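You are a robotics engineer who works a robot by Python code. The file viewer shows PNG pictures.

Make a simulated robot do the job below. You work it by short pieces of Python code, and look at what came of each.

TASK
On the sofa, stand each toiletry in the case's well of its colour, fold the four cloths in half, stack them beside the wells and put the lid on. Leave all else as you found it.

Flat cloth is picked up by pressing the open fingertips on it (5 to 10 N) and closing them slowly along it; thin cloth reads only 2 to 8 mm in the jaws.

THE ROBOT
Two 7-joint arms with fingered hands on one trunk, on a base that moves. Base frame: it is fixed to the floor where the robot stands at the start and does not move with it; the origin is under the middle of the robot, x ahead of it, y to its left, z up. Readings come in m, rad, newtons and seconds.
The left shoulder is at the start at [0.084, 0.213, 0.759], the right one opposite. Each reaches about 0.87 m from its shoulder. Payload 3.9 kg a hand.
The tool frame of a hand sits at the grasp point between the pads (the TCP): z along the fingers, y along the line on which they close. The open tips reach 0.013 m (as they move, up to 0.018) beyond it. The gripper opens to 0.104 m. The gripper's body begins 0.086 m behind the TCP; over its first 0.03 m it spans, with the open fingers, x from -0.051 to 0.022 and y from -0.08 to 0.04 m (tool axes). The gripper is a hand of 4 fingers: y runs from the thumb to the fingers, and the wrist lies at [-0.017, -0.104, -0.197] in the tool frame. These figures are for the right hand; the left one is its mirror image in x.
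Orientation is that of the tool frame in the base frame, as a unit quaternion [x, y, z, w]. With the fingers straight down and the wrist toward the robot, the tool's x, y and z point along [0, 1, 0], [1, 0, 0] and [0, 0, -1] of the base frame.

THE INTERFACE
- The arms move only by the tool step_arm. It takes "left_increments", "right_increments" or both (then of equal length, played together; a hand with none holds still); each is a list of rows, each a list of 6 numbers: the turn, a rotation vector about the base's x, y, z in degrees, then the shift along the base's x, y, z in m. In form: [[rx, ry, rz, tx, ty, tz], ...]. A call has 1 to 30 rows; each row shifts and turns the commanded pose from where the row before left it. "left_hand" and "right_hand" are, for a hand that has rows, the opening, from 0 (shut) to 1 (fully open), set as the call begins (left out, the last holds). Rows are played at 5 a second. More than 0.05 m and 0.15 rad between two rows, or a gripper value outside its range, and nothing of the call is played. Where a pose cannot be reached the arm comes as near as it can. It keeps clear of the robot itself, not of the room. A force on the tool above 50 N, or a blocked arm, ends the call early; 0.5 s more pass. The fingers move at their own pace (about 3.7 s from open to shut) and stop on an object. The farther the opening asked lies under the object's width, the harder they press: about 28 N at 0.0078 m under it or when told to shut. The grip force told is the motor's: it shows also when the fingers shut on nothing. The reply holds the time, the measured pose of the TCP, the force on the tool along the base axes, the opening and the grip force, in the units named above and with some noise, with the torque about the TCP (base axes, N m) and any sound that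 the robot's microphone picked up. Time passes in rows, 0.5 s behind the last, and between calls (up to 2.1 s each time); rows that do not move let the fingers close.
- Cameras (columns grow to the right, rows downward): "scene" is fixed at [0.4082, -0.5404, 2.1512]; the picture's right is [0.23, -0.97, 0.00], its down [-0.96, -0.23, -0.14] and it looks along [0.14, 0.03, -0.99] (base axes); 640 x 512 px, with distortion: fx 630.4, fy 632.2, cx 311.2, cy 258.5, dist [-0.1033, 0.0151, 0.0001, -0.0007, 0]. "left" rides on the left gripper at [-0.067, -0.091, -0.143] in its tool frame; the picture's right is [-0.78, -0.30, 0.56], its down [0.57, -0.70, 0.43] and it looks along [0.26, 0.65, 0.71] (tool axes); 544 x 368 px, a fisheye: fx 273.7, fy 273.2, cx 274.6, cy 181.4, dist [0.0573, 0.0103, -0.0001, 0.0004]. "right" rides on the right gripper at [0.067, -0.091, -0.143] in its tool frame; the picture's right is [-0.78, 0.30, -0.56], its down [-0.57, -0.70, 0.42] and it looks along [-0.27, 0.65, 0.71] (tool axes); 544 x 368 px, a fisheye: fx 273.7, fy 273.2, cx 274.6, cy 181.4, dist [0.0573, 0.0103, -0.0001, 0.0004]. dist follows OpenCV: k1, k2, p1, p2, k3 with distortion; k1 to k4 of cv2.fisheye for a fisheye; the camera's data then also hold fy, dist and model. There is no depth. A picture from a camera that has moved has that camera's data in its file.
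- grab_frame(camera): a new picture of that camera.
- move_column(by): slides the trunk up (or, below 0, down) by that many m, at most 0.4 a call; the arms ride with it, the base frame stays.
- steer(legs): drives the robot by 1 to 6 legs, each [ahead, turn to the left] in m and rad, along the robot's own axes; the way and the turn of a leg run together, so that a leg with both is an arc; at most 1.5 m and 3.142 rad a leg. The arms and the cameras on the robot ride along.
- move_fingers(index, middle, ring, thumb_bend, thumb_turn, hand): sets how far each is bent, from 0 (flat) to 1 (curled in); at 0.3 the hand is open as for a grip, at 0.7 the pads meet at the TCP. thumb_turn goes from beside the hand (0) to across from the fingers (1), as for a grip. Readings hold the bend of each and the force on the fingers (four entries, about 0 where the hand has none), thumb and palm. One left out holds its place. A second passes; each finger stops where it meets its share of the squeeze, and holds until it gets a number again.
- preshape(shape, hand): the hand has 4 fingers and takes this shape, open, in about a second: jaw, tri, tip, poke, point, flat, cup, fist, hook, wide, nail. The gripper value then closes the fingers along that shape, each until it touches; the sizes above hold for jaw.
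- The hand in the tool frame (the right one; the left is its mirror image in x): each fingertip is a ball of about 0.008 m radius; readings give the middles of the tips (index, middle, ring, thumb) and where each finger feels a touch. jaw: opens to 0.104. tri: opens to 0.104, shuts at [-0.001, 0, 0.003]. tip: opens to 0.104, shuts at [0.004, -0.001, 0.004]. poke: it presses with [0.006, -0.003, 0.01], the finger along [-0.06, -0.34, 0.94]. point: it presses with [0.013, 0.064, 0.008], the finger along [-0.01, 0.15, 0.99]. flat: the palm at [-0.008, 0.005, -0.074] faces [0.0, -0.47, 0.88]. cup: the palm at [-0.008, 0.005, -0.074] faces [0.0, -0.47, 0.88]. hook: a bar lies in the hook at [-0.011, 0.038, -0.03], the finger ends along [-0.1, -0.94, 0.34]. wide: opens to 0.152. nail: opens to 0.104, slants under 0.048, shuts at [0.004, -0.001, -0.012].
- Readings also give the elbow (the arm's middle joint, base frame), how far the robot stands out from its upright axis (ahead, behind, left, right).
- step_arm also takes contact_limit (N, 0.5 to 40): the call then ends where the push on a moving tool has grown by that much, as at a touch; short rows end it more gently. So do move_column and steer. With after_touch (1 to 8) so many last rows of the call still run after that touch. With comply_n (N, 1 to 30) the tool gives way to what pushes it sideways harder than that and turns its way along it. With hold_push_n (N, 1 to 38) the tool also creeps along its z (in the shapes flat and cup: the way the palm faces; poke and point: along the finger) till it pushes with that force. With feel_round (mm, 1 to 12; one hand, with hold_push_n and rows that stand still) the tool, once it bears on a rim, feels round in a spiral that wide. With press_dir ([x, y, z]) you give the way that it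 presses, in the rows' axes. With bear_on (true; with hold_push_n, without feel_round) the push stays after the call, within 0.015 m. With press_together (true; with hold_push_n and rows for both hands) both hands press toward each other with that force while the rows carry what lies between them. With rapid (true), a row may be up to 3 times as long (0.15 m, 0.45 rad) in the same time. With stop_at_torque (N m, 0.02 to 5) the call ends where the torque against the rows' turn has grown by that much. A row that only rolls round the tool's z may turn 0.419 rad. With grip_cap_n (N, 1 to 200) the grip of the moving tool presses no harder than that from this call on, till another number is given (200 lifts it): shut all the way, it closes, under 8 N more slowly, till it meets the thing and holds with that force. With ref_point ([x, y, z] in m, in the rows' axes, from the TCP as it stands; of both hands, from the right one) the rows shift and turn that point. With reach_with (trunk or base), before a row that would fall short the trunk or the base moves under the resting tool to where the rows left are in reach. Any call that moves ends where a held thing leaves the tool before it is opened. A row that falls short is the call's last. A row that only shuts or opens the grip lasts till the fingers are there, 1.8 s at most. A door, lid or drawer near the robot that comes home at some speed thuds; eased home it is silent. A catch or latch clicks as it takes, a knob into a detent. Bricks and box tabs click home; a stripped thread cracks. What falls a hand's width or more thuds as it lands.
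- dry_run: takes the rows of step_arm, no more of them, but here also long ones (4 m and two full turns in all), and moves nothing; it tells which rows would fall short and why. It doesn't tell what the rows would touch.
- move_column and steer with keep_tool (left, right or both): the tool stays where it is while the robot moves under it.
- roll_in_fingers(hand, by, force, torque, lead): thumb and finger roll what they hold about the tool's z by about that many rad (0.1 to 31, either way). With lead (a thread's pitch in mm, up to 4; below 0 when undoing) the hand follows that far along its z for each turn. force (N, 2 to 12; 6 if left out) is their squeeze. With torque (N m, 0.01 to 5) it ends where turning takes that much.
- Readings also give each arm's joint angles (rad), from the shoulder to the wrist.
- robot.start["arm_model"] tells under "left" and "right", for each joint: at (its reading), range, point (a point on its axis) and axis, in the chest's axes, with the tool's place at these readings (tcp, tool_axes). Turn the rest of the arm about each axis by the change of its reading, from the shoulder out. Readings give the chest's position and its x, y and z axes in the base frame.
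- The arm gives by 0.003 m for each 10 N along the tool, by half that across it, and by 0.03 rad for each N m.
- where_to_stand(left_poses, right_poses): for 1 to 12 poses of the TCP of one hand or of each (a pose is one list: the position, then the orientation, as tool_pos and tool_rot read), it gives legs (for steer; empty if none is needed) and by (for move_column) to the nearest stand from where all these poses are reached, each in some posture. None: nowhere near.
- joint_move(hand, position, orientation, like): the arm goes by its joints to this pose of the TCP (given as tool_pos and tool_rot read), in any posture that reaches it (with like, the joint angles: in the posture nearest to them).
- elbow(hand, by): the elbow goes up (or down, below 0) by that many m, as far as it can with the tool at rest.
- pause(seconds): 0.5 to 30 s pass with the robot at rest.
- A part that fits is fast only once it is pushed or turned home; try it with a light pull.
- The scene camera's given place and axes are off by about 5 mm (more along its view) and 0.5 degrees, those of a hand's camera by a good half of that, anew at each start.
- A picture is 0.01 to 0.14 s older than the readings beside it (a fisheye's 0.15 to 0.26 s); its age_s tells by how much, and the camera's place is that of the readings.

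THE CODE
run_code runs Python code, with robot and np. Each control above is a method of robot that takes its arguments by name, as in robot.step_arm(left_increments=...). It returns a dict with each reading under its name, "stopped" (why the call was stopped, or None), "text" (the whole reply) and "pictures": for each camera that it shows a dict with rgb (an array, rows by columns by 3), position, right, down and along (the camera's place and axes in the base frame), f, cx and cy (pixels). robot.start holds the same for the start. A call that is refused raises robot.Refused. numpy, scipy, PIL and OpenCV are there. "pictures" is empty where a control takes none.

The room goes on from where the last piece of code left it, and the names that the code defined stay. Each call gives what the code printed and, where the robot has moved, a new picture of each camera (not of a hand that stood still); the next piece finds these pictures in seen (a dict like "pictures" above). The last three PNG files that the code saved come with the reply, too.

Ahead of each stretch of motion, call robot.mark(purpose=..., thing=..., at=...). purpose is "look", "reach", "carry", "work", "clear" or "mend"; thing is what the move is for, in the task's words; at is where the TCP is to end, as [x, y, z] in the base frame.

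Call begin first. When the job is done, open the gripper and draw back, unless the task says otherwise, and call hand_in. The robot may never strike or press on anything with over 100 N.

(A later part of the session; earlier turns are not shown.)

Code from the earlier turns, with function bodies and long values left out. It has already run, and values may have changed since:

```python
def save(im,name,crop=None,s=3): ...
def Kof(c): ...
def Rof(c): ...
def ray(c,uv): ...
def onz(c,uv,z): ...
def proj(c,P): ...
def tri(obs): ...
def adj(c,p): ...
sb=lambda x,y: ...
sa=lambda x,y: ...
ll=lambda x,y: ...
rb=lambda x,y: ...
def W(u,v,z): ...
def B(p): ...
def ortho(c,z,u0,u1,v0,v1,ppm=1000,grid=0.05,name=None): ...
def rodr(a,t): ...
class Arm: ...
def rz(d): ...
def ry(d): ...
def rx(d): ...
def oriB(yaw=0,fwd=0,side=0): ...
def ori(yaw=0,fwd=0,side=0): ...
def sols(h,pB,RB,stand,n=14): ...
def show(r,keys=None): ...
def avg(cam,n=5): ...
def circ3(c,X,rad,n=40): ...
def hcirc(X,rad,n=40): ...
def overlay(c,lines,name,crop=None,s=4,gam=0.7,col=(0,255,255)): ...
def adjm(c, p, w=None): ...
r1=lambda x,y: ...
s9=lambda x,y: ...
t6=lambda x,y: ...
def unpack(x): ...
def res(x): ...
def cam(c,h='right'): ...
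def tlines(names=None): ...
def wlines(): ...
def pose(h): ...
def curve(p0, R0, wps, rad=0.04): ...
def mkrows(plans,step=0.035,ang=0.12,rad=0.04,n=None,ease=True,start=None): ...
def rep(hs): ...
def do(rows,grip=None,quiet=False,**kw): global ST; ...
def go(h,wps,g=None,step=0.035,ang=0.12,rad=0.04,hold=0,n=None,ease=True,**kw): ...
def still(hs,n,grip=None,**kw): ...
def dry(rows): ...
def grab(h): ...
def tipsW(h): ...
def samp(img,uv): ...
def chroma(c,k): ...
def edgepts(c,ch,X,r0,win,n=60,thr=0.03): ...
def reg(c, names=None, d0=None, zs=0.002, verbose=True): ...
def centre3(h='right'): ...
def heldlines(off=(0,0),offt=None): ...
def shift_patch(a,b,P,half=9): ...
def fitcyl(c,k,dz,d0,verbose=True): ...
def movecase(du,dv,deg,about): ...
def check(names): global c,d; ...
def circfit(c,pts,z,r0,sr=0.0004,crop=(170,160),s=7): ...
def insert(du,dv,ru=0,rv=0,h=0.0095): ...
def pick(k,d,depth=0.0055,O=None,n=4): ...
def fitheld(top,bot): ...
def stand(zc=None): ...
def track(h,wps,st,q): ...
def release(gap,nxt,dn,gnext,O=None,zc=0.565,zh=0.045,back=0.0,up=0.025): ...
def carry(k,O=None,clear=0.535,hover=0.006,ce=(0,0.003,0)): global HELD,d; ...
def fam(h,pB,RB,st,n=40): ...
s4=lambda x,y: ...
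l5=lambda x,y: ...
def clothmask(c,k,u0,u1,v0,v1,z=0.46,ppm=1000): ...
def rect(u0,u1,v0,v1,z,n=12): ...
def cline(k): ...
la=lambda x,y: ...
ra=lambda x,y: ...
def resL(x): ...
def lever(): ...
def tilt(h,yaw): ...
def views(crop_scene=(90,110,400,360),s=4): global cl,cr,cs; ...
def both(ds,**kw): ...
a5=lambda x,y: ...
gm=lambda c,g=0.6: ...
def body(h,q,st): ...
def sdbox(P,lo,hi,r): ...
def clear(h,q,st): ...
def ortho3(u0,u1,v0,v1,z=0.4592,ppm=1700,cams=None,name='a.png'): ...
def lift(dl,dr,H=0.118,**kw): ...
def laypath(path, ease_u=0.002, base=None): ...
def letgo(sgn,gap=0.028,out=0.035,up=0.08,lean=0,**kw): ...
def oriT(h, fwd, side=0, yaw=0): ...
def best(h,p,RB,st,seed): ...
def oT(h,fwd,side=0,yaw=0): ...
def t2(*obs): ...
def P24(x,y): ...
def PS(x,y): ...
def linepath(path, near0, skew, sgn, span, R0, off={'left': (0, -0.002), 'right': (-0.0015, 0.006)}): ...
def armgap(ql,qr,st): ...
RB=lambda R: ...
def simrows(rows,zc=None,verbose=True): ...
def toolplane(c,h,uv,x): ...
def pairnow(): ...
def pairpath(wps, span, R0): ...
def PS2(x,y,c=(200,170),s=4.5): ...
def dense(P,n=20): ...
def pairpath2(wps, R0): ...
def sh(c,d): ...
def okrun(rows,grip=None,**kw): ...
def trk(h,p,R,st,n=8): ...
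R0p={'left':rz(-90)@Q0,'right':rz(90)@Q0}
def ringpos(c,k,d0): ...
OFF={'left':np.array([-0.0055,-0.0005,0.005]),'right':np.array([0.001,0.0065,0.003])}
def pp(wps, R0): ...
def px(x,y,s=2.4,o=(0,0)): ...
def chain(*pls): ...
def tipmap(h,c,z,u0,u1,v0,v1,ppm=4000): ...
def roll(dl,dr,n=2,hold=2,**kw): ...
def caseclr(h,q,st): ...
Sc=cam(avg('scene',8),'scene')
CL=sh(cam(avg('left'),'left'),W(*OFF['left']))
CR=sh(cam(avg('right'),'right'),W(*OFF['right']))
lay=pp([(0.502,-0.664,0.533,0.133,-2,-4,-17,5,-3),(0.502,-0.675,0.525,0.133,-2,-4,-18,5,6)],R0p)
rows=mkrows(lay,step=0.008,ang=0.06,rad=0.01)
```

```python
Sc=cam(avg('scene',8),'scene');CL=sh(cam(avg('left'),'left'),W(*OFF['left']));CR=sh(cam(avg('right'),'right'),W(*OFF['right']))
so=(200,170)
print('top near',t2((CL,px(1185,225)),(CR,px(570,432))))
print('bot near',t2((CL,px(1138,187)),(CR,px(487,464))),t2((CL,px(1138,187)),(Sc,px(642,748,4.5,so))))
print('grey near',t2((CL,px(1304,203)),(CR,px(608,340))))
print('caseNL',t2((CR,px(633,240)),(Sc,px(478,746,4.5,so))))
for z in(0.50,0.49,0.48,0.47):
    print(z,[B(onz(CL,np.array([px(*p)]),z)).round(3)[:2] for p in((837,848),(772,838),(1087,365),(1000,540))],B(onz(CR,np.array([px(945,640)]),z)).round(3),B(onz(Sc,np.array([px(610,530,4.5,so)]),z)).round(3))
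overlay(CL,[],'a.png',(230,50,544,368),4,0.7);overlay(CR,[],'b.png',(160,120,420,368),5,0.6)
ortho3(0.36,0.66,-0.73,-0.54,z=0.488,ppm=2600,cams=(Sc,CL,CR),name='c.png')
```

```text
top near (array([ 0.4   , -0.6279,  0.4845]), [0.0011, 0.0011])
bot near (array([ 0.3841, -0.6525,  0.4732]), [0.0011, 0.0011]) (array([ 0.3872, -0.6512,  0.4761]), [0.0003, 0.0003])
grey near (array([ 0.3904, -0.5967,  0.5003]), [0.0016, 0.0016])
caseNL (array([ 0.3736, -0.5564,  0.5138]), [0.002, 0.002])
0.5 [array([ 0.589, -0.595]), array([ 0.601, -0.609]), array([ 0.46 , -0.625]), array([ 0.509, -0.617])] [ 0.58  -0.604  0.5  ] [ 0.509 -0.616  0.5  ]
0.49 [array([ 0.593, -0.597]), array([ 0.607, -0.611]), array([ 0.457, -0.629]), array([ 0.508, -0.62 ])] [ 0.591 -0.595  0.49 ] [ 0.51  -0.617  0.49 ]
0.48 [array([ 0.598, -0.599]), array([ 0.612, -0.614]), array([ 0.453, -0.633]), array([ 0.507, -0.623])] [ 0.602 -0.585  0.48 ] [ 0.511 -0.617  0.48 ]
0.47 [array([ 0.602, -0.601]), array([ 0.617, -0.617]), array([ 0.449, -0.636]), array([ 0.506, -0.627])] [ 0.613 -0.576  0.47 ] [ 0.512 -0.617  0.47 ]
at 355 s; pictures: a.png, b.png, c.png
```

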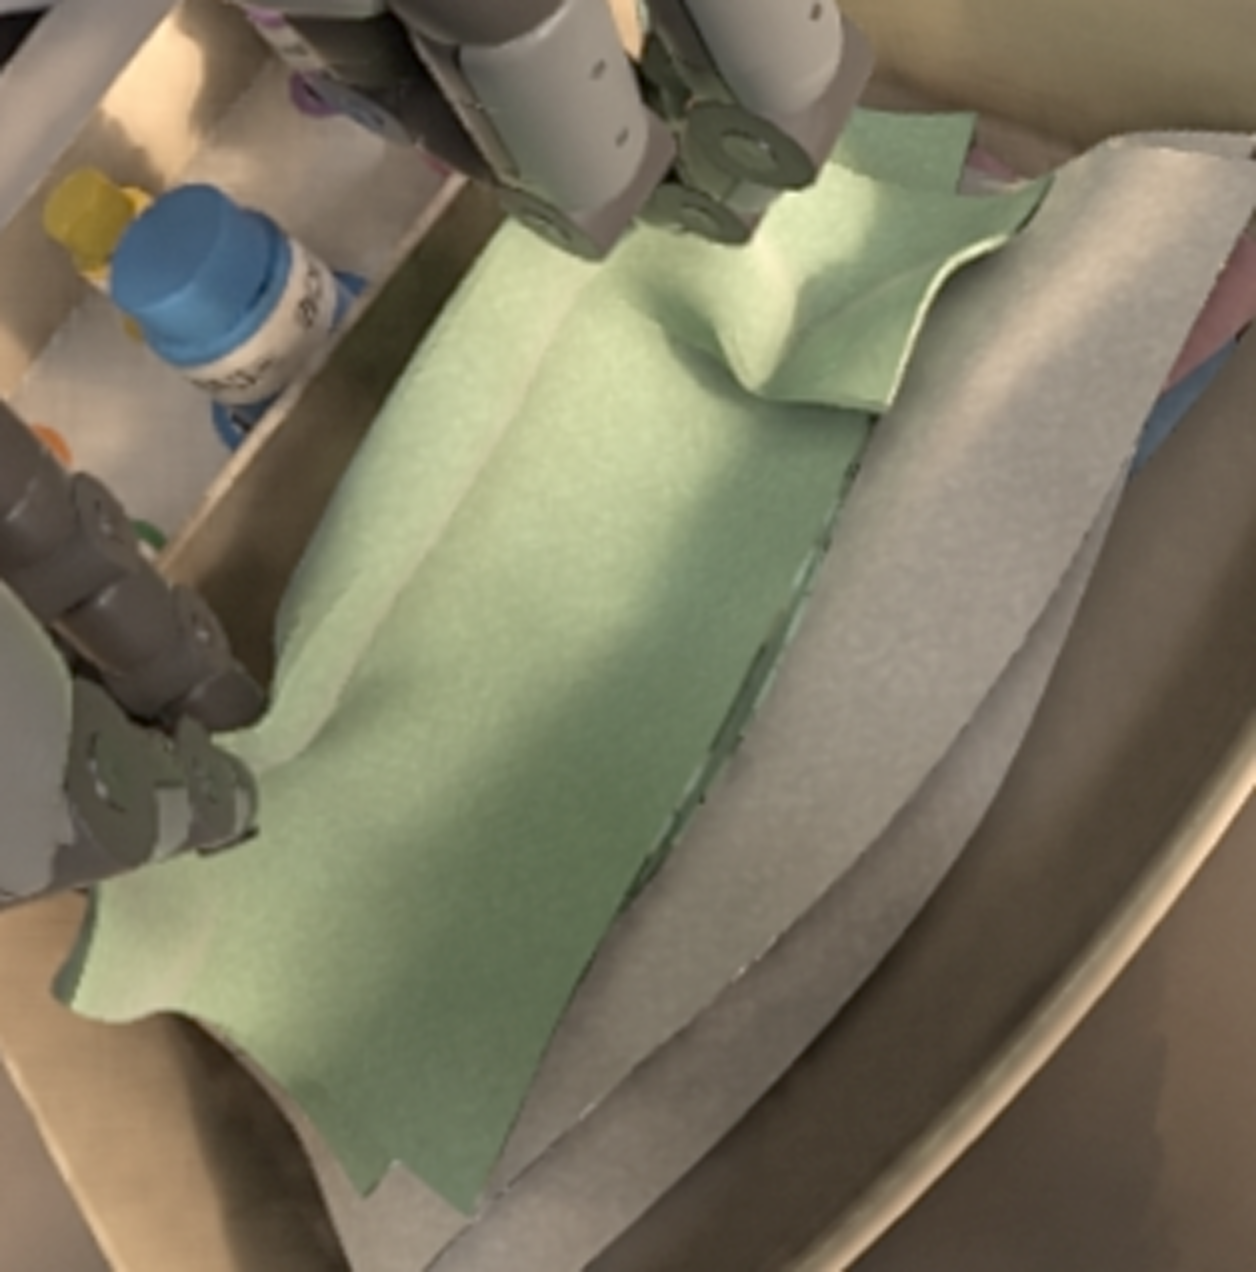

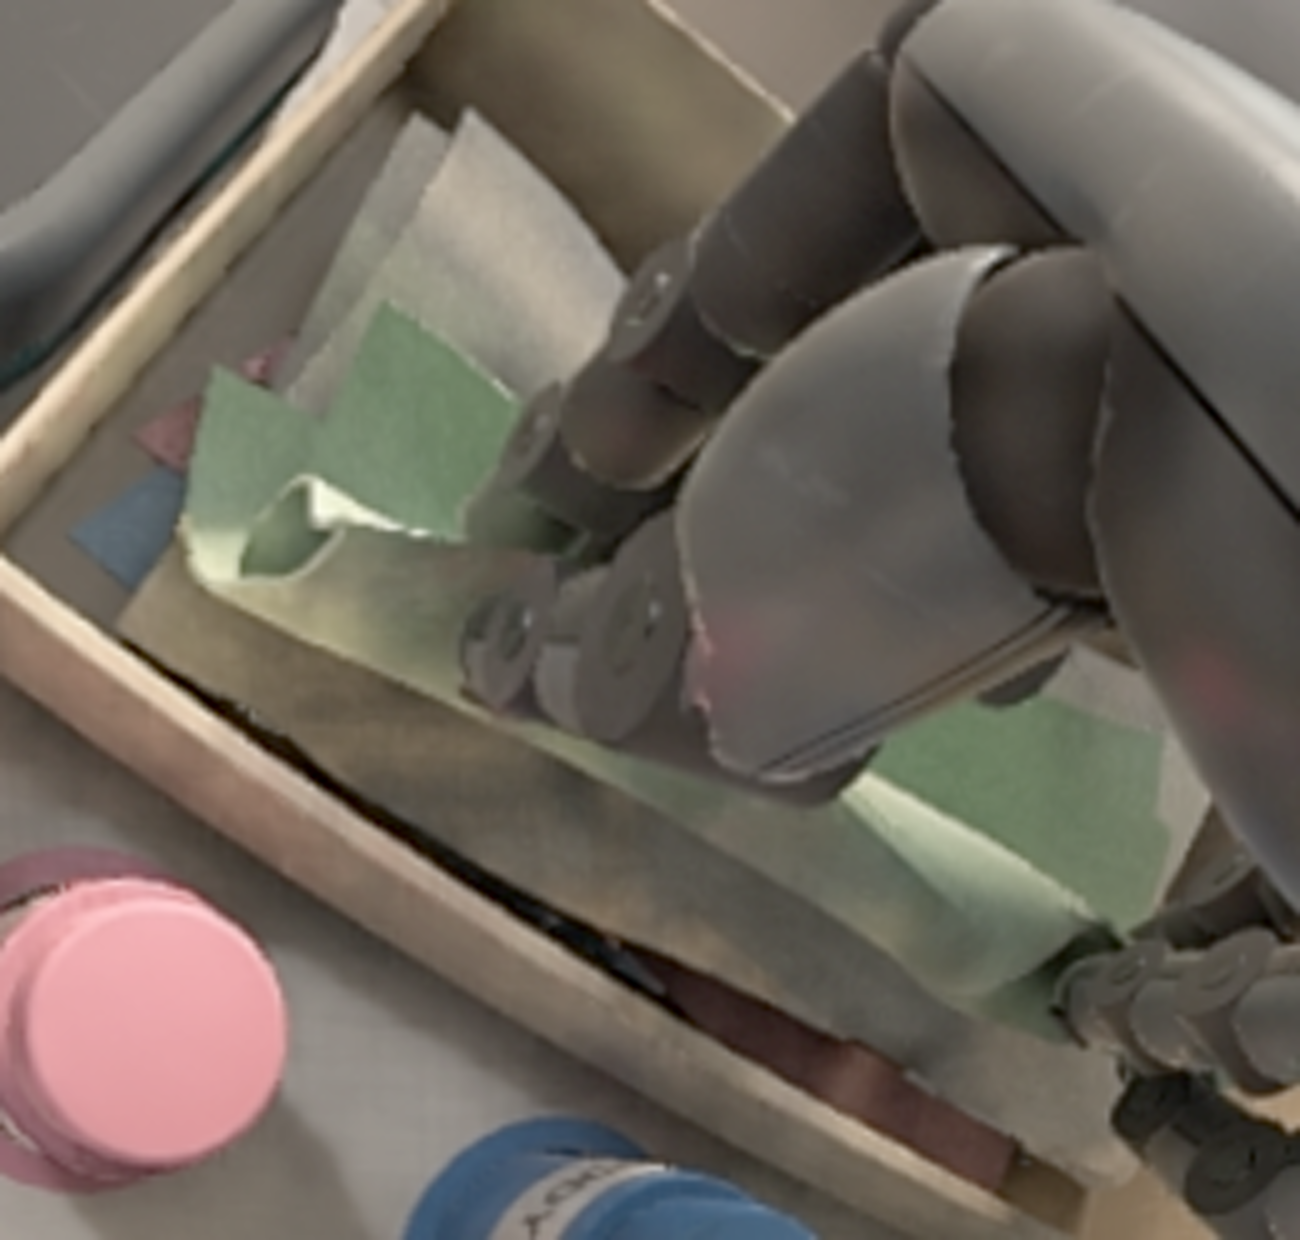

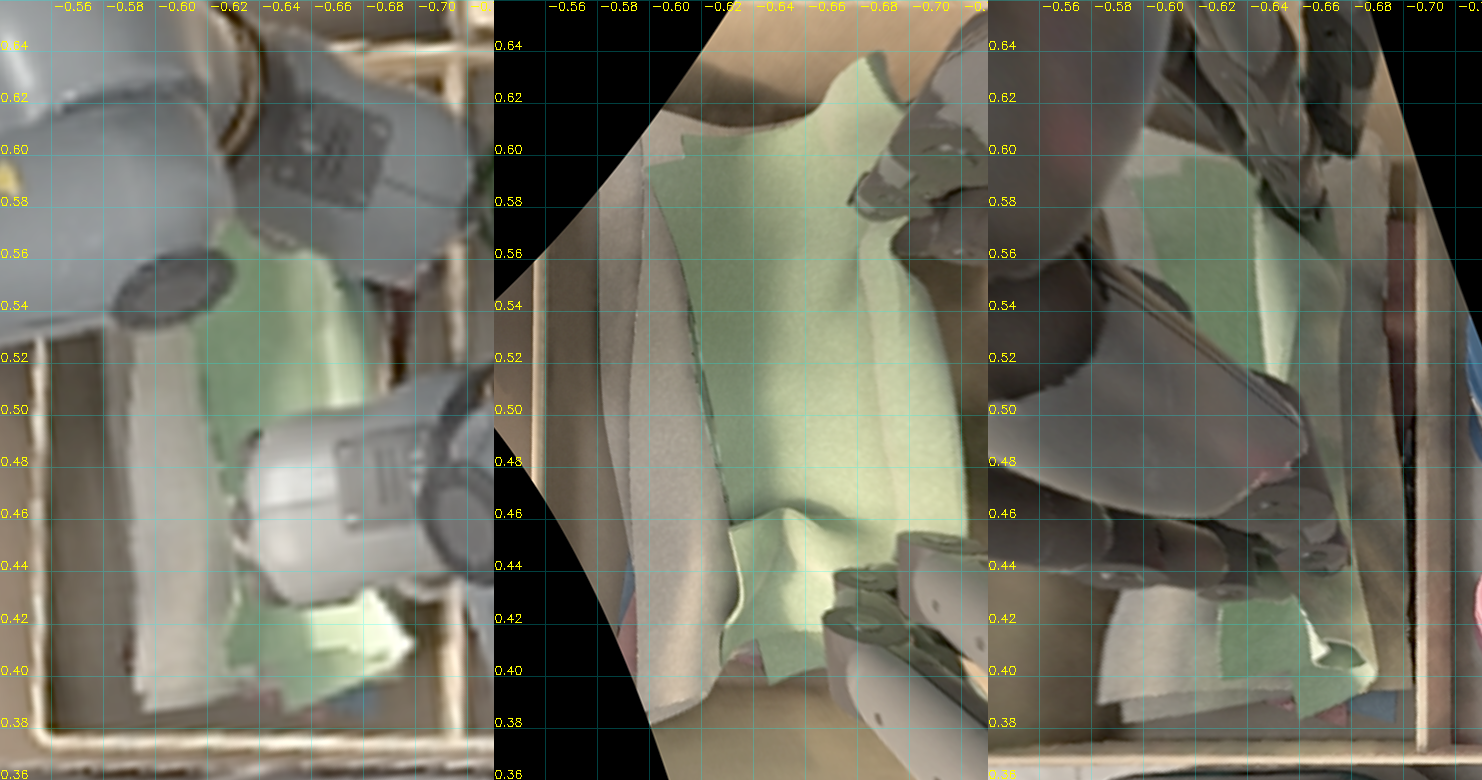

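```python
lay=pp([(0.502,-0.655,0.57,0.133,-1,-7,-16,5,2),(0.503,-0.615,0.607,0.133,0,-12,-14,5,-2),(0.504,-0.568,0.607,0.133,0,-14,-12,5,-4)],R0p)
rows=mkrows(lay,step=0.018,ang=0.06,rad=0.025)
print(len(rows['left']));simrows(rows)
robot.mark(purpose='mend',thing='green cloth',at=lay['right'][-1][0].tolist())
r=okrun(rows,{'left':0,'right':0})
views((200,170,460,380),4.5)
```

```text
10
max err 0.0003 left clr (0.182, 'upper') right clr (0.269, 'wrist') gap ((0.031, ('hand', 'hand')), 8) q end [ 1.42  0.47 -1.46  1.65  1.63 -0.76 -0.44] [ 0.01  0.63 -0.12  2.33  1.39 -1.79 -0.57]
t 357.9 stopped None ["left joints allow a turn about the tool's z of: [1.396, -1.571]", "right joints allow a turn about the tool's z of: [0.524, -1.222]"]
  left B [ 0.5646 -0.5684  0.6122] F [-1.7, -0.2, 0.6] gap 0.0 grip 13.2 ff [0.1, 0.1, 0.1, 0.0, 0.1, 0.0] q [1.422, 0.469, -1.464, 1.653, 1.637, -0.752, -0.447] elb [ 0.46 -0.15  0.9 ]
  right B [ 0.4385 -0.562   0.6101] F [0.8, 0.4, -0.8] gap 0.0 grip 12.6 ff [0.0, 0.1, 0.0, 0.0, 0.0, 0.0] q [0.031, 0.771, -0.171, 2.332, 1.466, -1.67, -0.56] elb [ 0.19 -0.82  0.7 ]
at 358 s; pictures: scene, right, left, a.png, b.png, c.png
```

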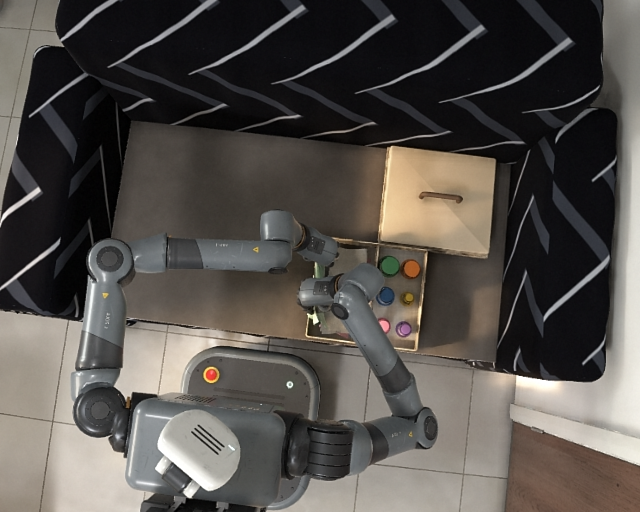

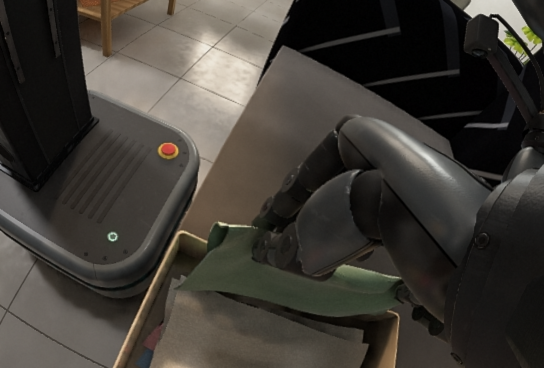

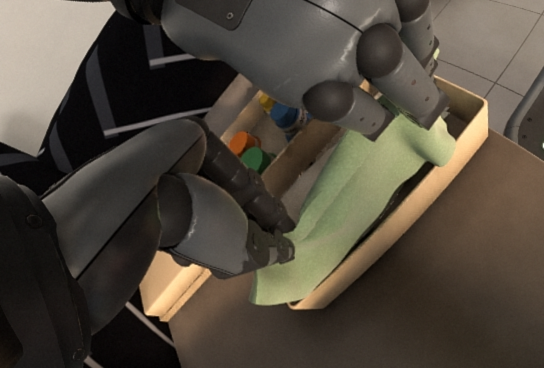

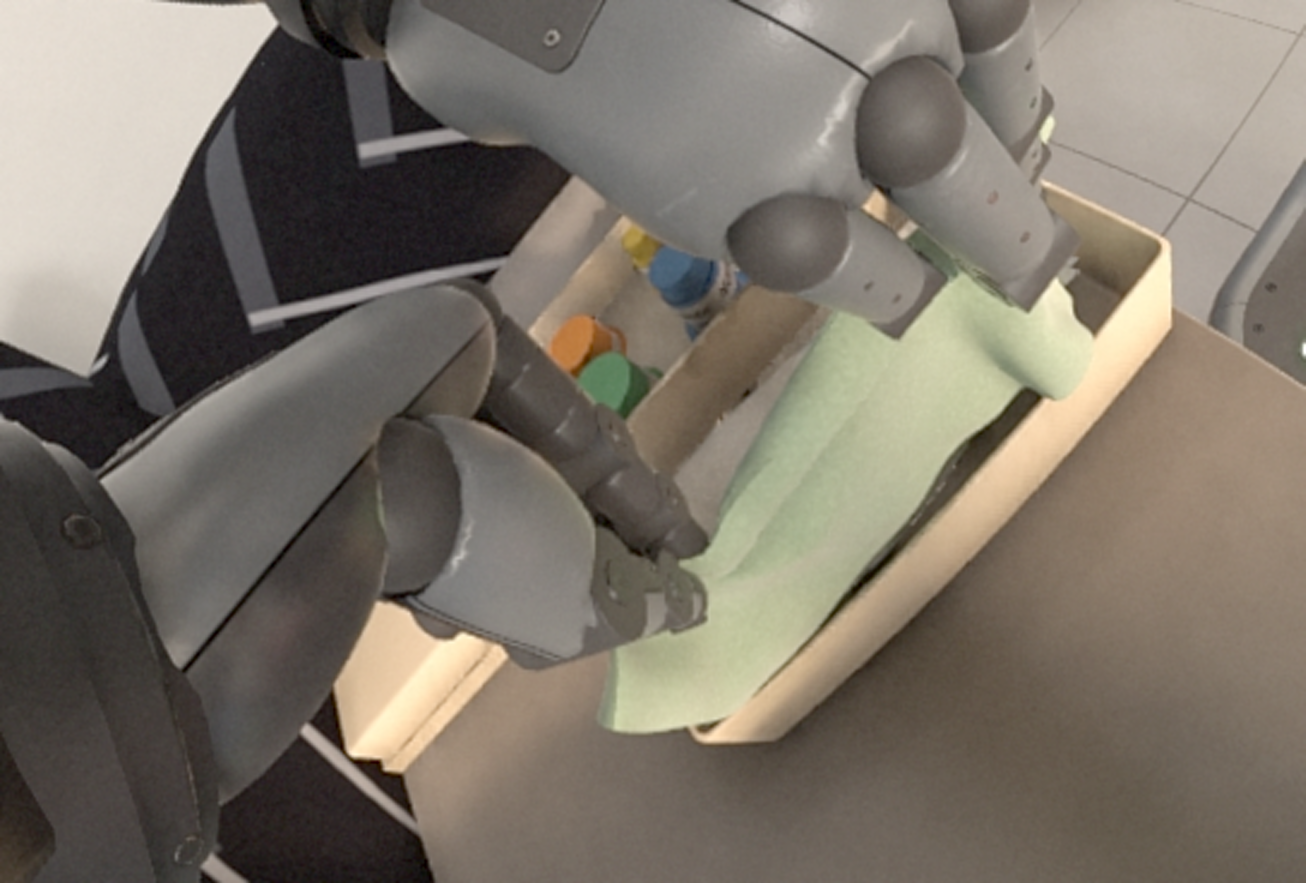

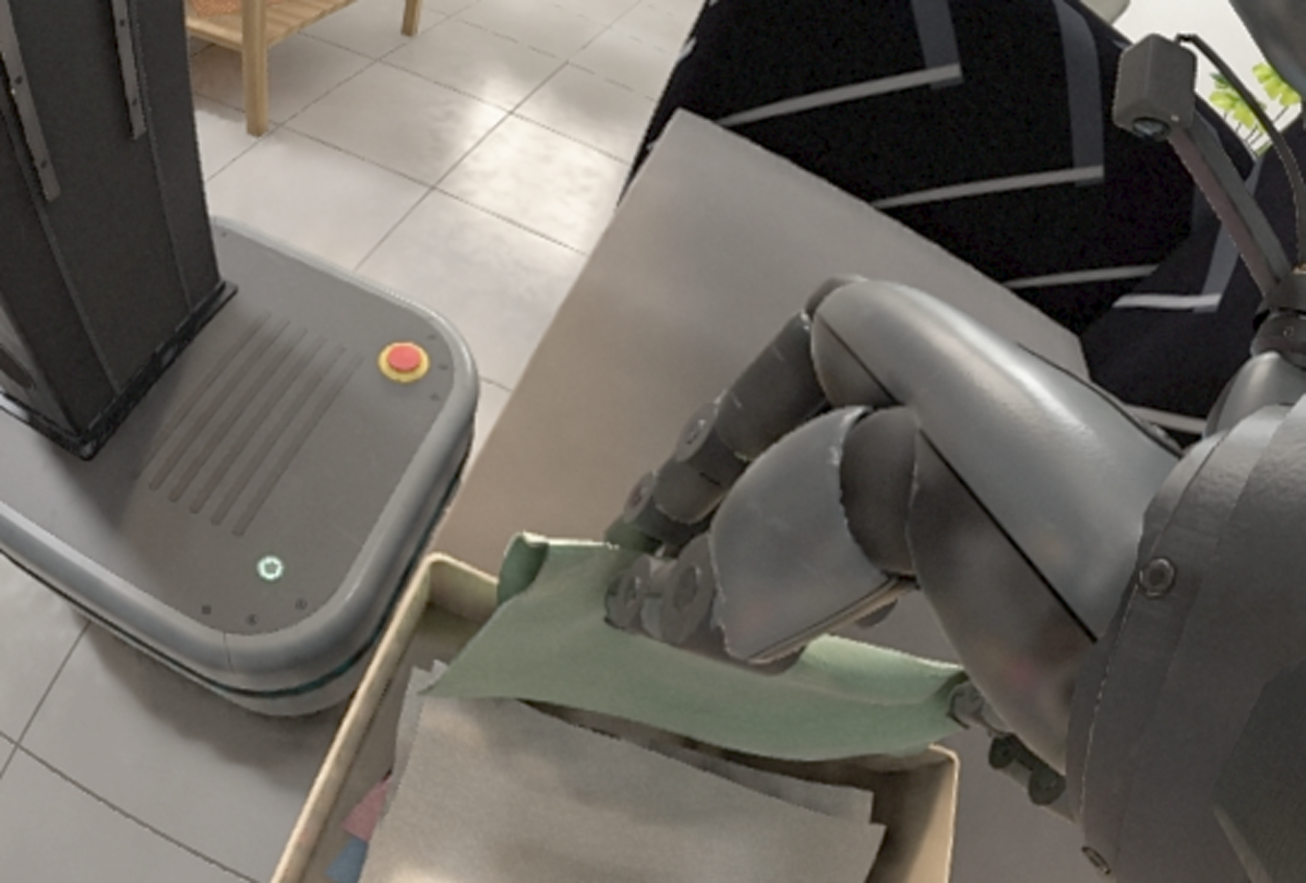

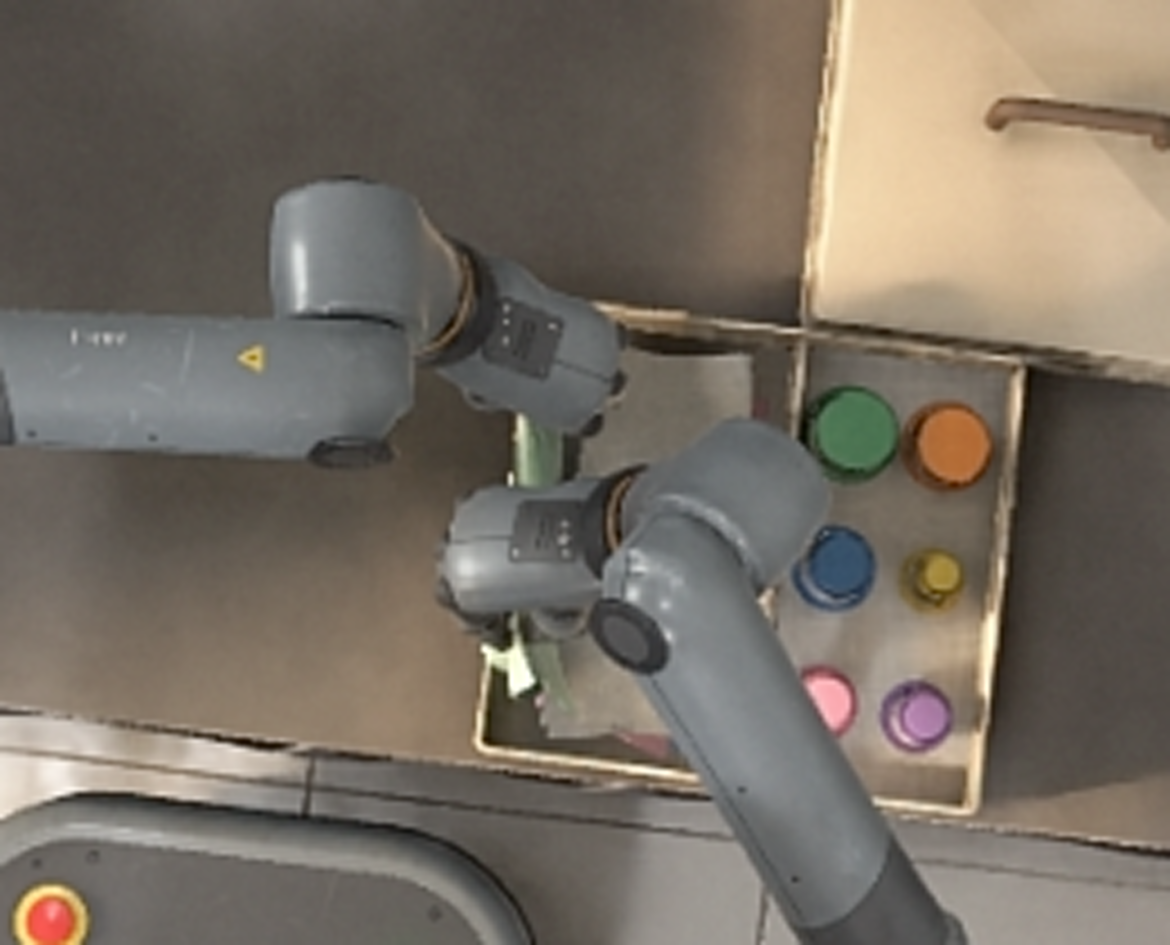

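```python
lay=pp([(0.504,-0.518,0.612,0.133,0,-12,-12,5,-9),(0.504,-0.522,0.578,0.133,1,-12,-12,5,-10),(0.504,-0.575,0.555,0.133,3,-12,-13,5,-8),(0.504,-0.613,0.534,0.133,6,-12,-14,5,-5),(0.504,-0.634,0.523,0.133,8,-12,-15,5,-3)],R0p)
rows=mkrows(lay,step=0.014,ang=0.06,rad=0.015)
print(len(rows['left']));simrows(rows)
robot.mark(purpose='mend',thing='green cloth',at=lay['right'][-1][0].tolist())
r=okrun(rows,{'left':0,'right':0})
views((200,170,460,380),4.5)
```

```text
16
max err 0.0003 left clr (0.154, 'upper') right clr (0.249, 'upper') gap ((0.031, ('hand', 'hand')), 0) q end [ 1.39  0.03 -1.52  1.13  1.67 -0.84 -0.6 ] [-0.15  0.78 -0.08  2.09  1.55 -1.56 -1.01]
t 361.8 stopped None ["left joints allow a turn about the tool's z of: [0.349, -1.571]", "right joints allow a turn about the tool's z of: [2.793, -1.047]"]
  left B [ 0.5649 -0.6349  0.5279] F [-1.4, -0.3, 0.2] gap 0.0 grip 13.0 ff [0.1, 0.1, 0.0, 0.0, 0.0, 0.1] q [1.389, 0.031, -1.511, 1.121, 1.669, -0.852, -0.604] elb [ 0.44 -0.27  0.85]
  right B [ 0.4382 -0.6279  0.5261] F [1.0, 0.5, -0.8] gap 0.0 grip 13.1 ff [0.1, 0.1, 0.0, 0.0, 0.0, 0.1] q [-0.152, 0.782, -0.077, 2.096, 1.55, -1.56, -1.0] elb [ 0.14 -0.83  0.7 ]
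at 362 s; pictures: scene, right, left, a.png, b.png, c.png
```

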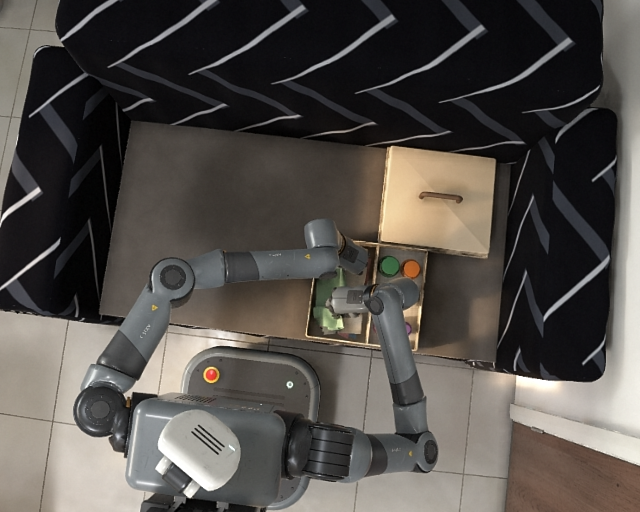

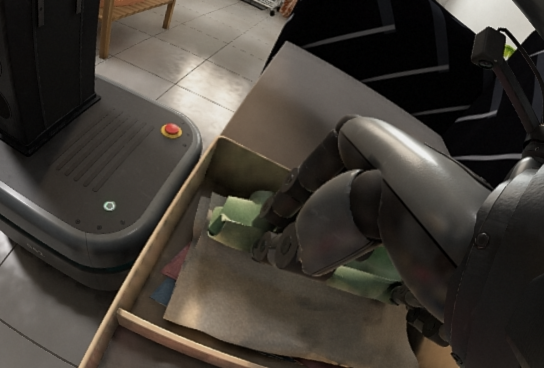

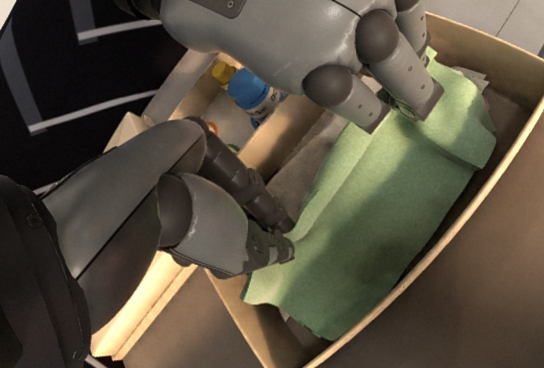

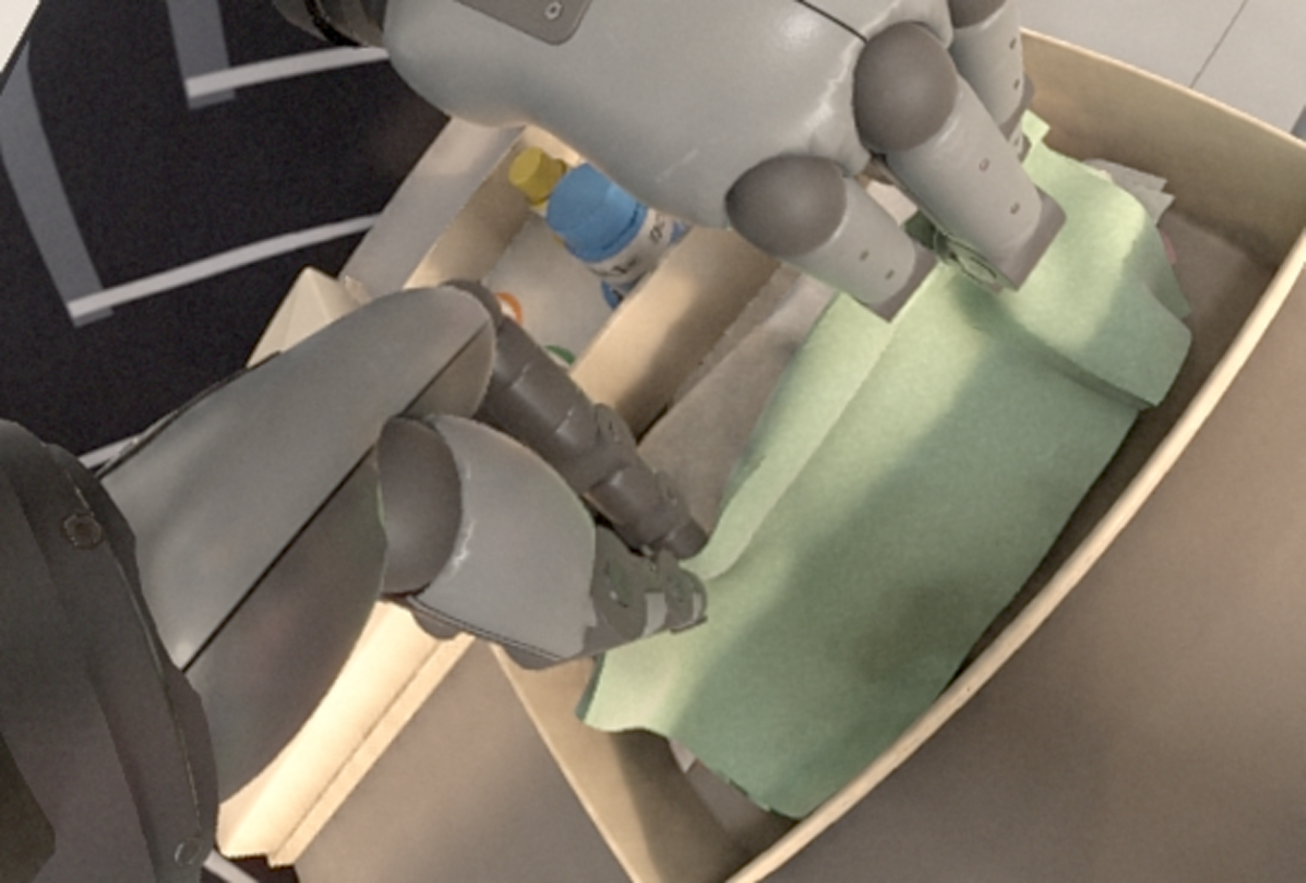

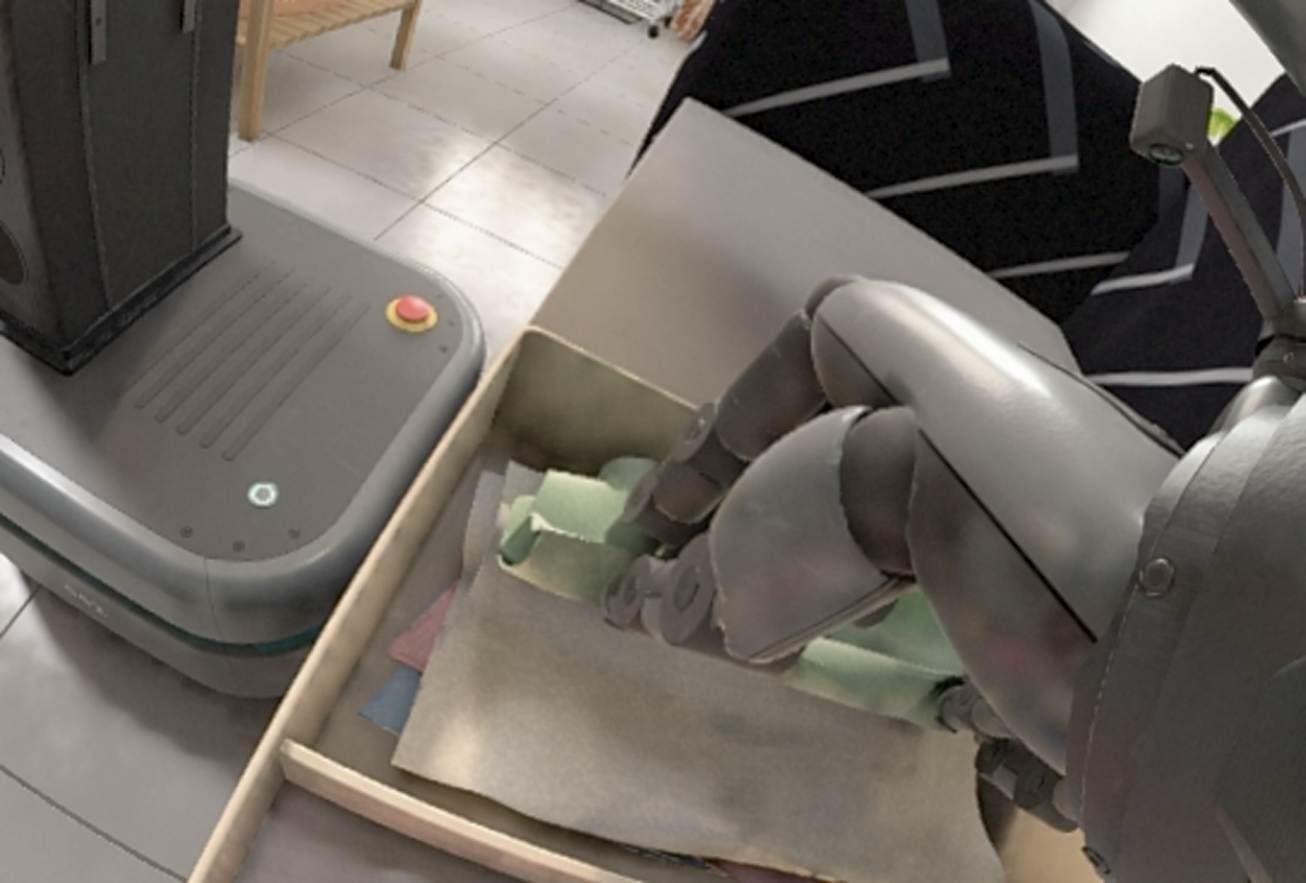

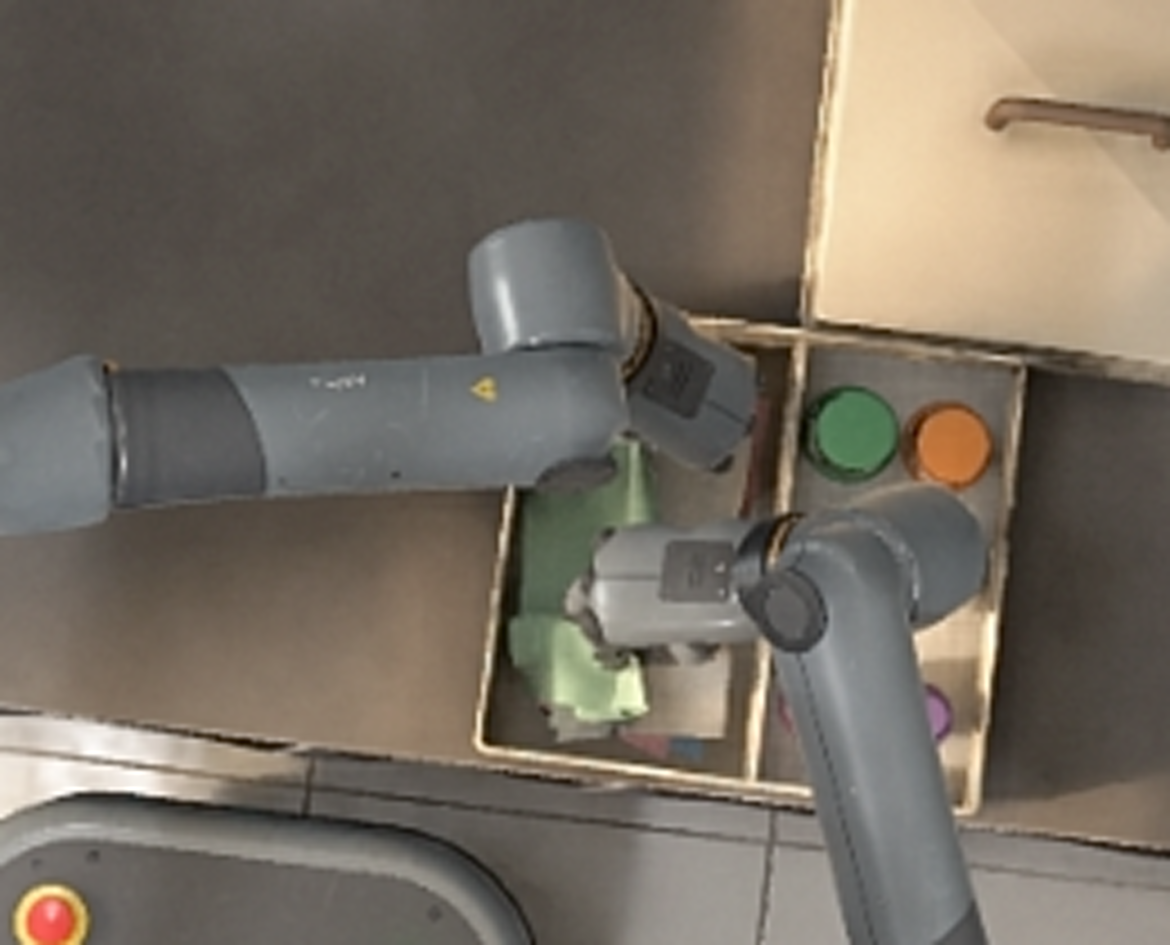

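```python
lay=pp([(0.504,-0.652,0.523,0.133,10,-12,-16,5,0)],R0p)
rows=mkrows(lay,step=0.007,ang=0.04)
print(len(rows['left']));simrows(rows)
robot.mark(purpose='carry',thing='green cloth',at=lay['right'][-1][0].tolist())
r=okrun(rows,{'left':0,'right':0})
views((200,170,460,380),4.5)
```

```text
4
max err 0.0002 left clr (0.249, 'upper') right clr (0.243, 'fore') gap ((0.032, ('hand', 'hand')), 2) q end [ 1.41 -0.08 -1.49  0.97  1.69 -0.91 -0.66] [-0.14  0.79 -0.04  2.03  1.63 -1.61 -1.11]
t 363.1 stopped None ["left joints allow a turn about the tool's z of: [0.175, -1.745]", "right joints allow a turn about the tool's z of: [2.793, -1.047]"]
  left B [ 0.5648 -0.6523  0.5275] F [-1.1, -0.2, 0.5] gap 0.0 grip 12.7 ff [0.0, 0.1, 0.0, 0.0, 0.0, 0.1] q [1.403, -0.079, -1.491, 0.972, 1.684, -0.906, -0.66] elb [ 0.43 -0.3   0.85]
  right B [ 0.4384 -0.6456  0.5255] F [0.7, 0.7, -1.0] gap 0.0 grip 13.4 ff [0.0, 0.0, 0.0, 0.1, 0.0, 0.1] q [-0.136, 0.791, -0.042, 2.023, 1.634, -1.616, -1.11] elb [ 0.15 -0.83  0.7 ]
at 363 s; pictures: scene, right, left, a.png, b.png, c.png
```

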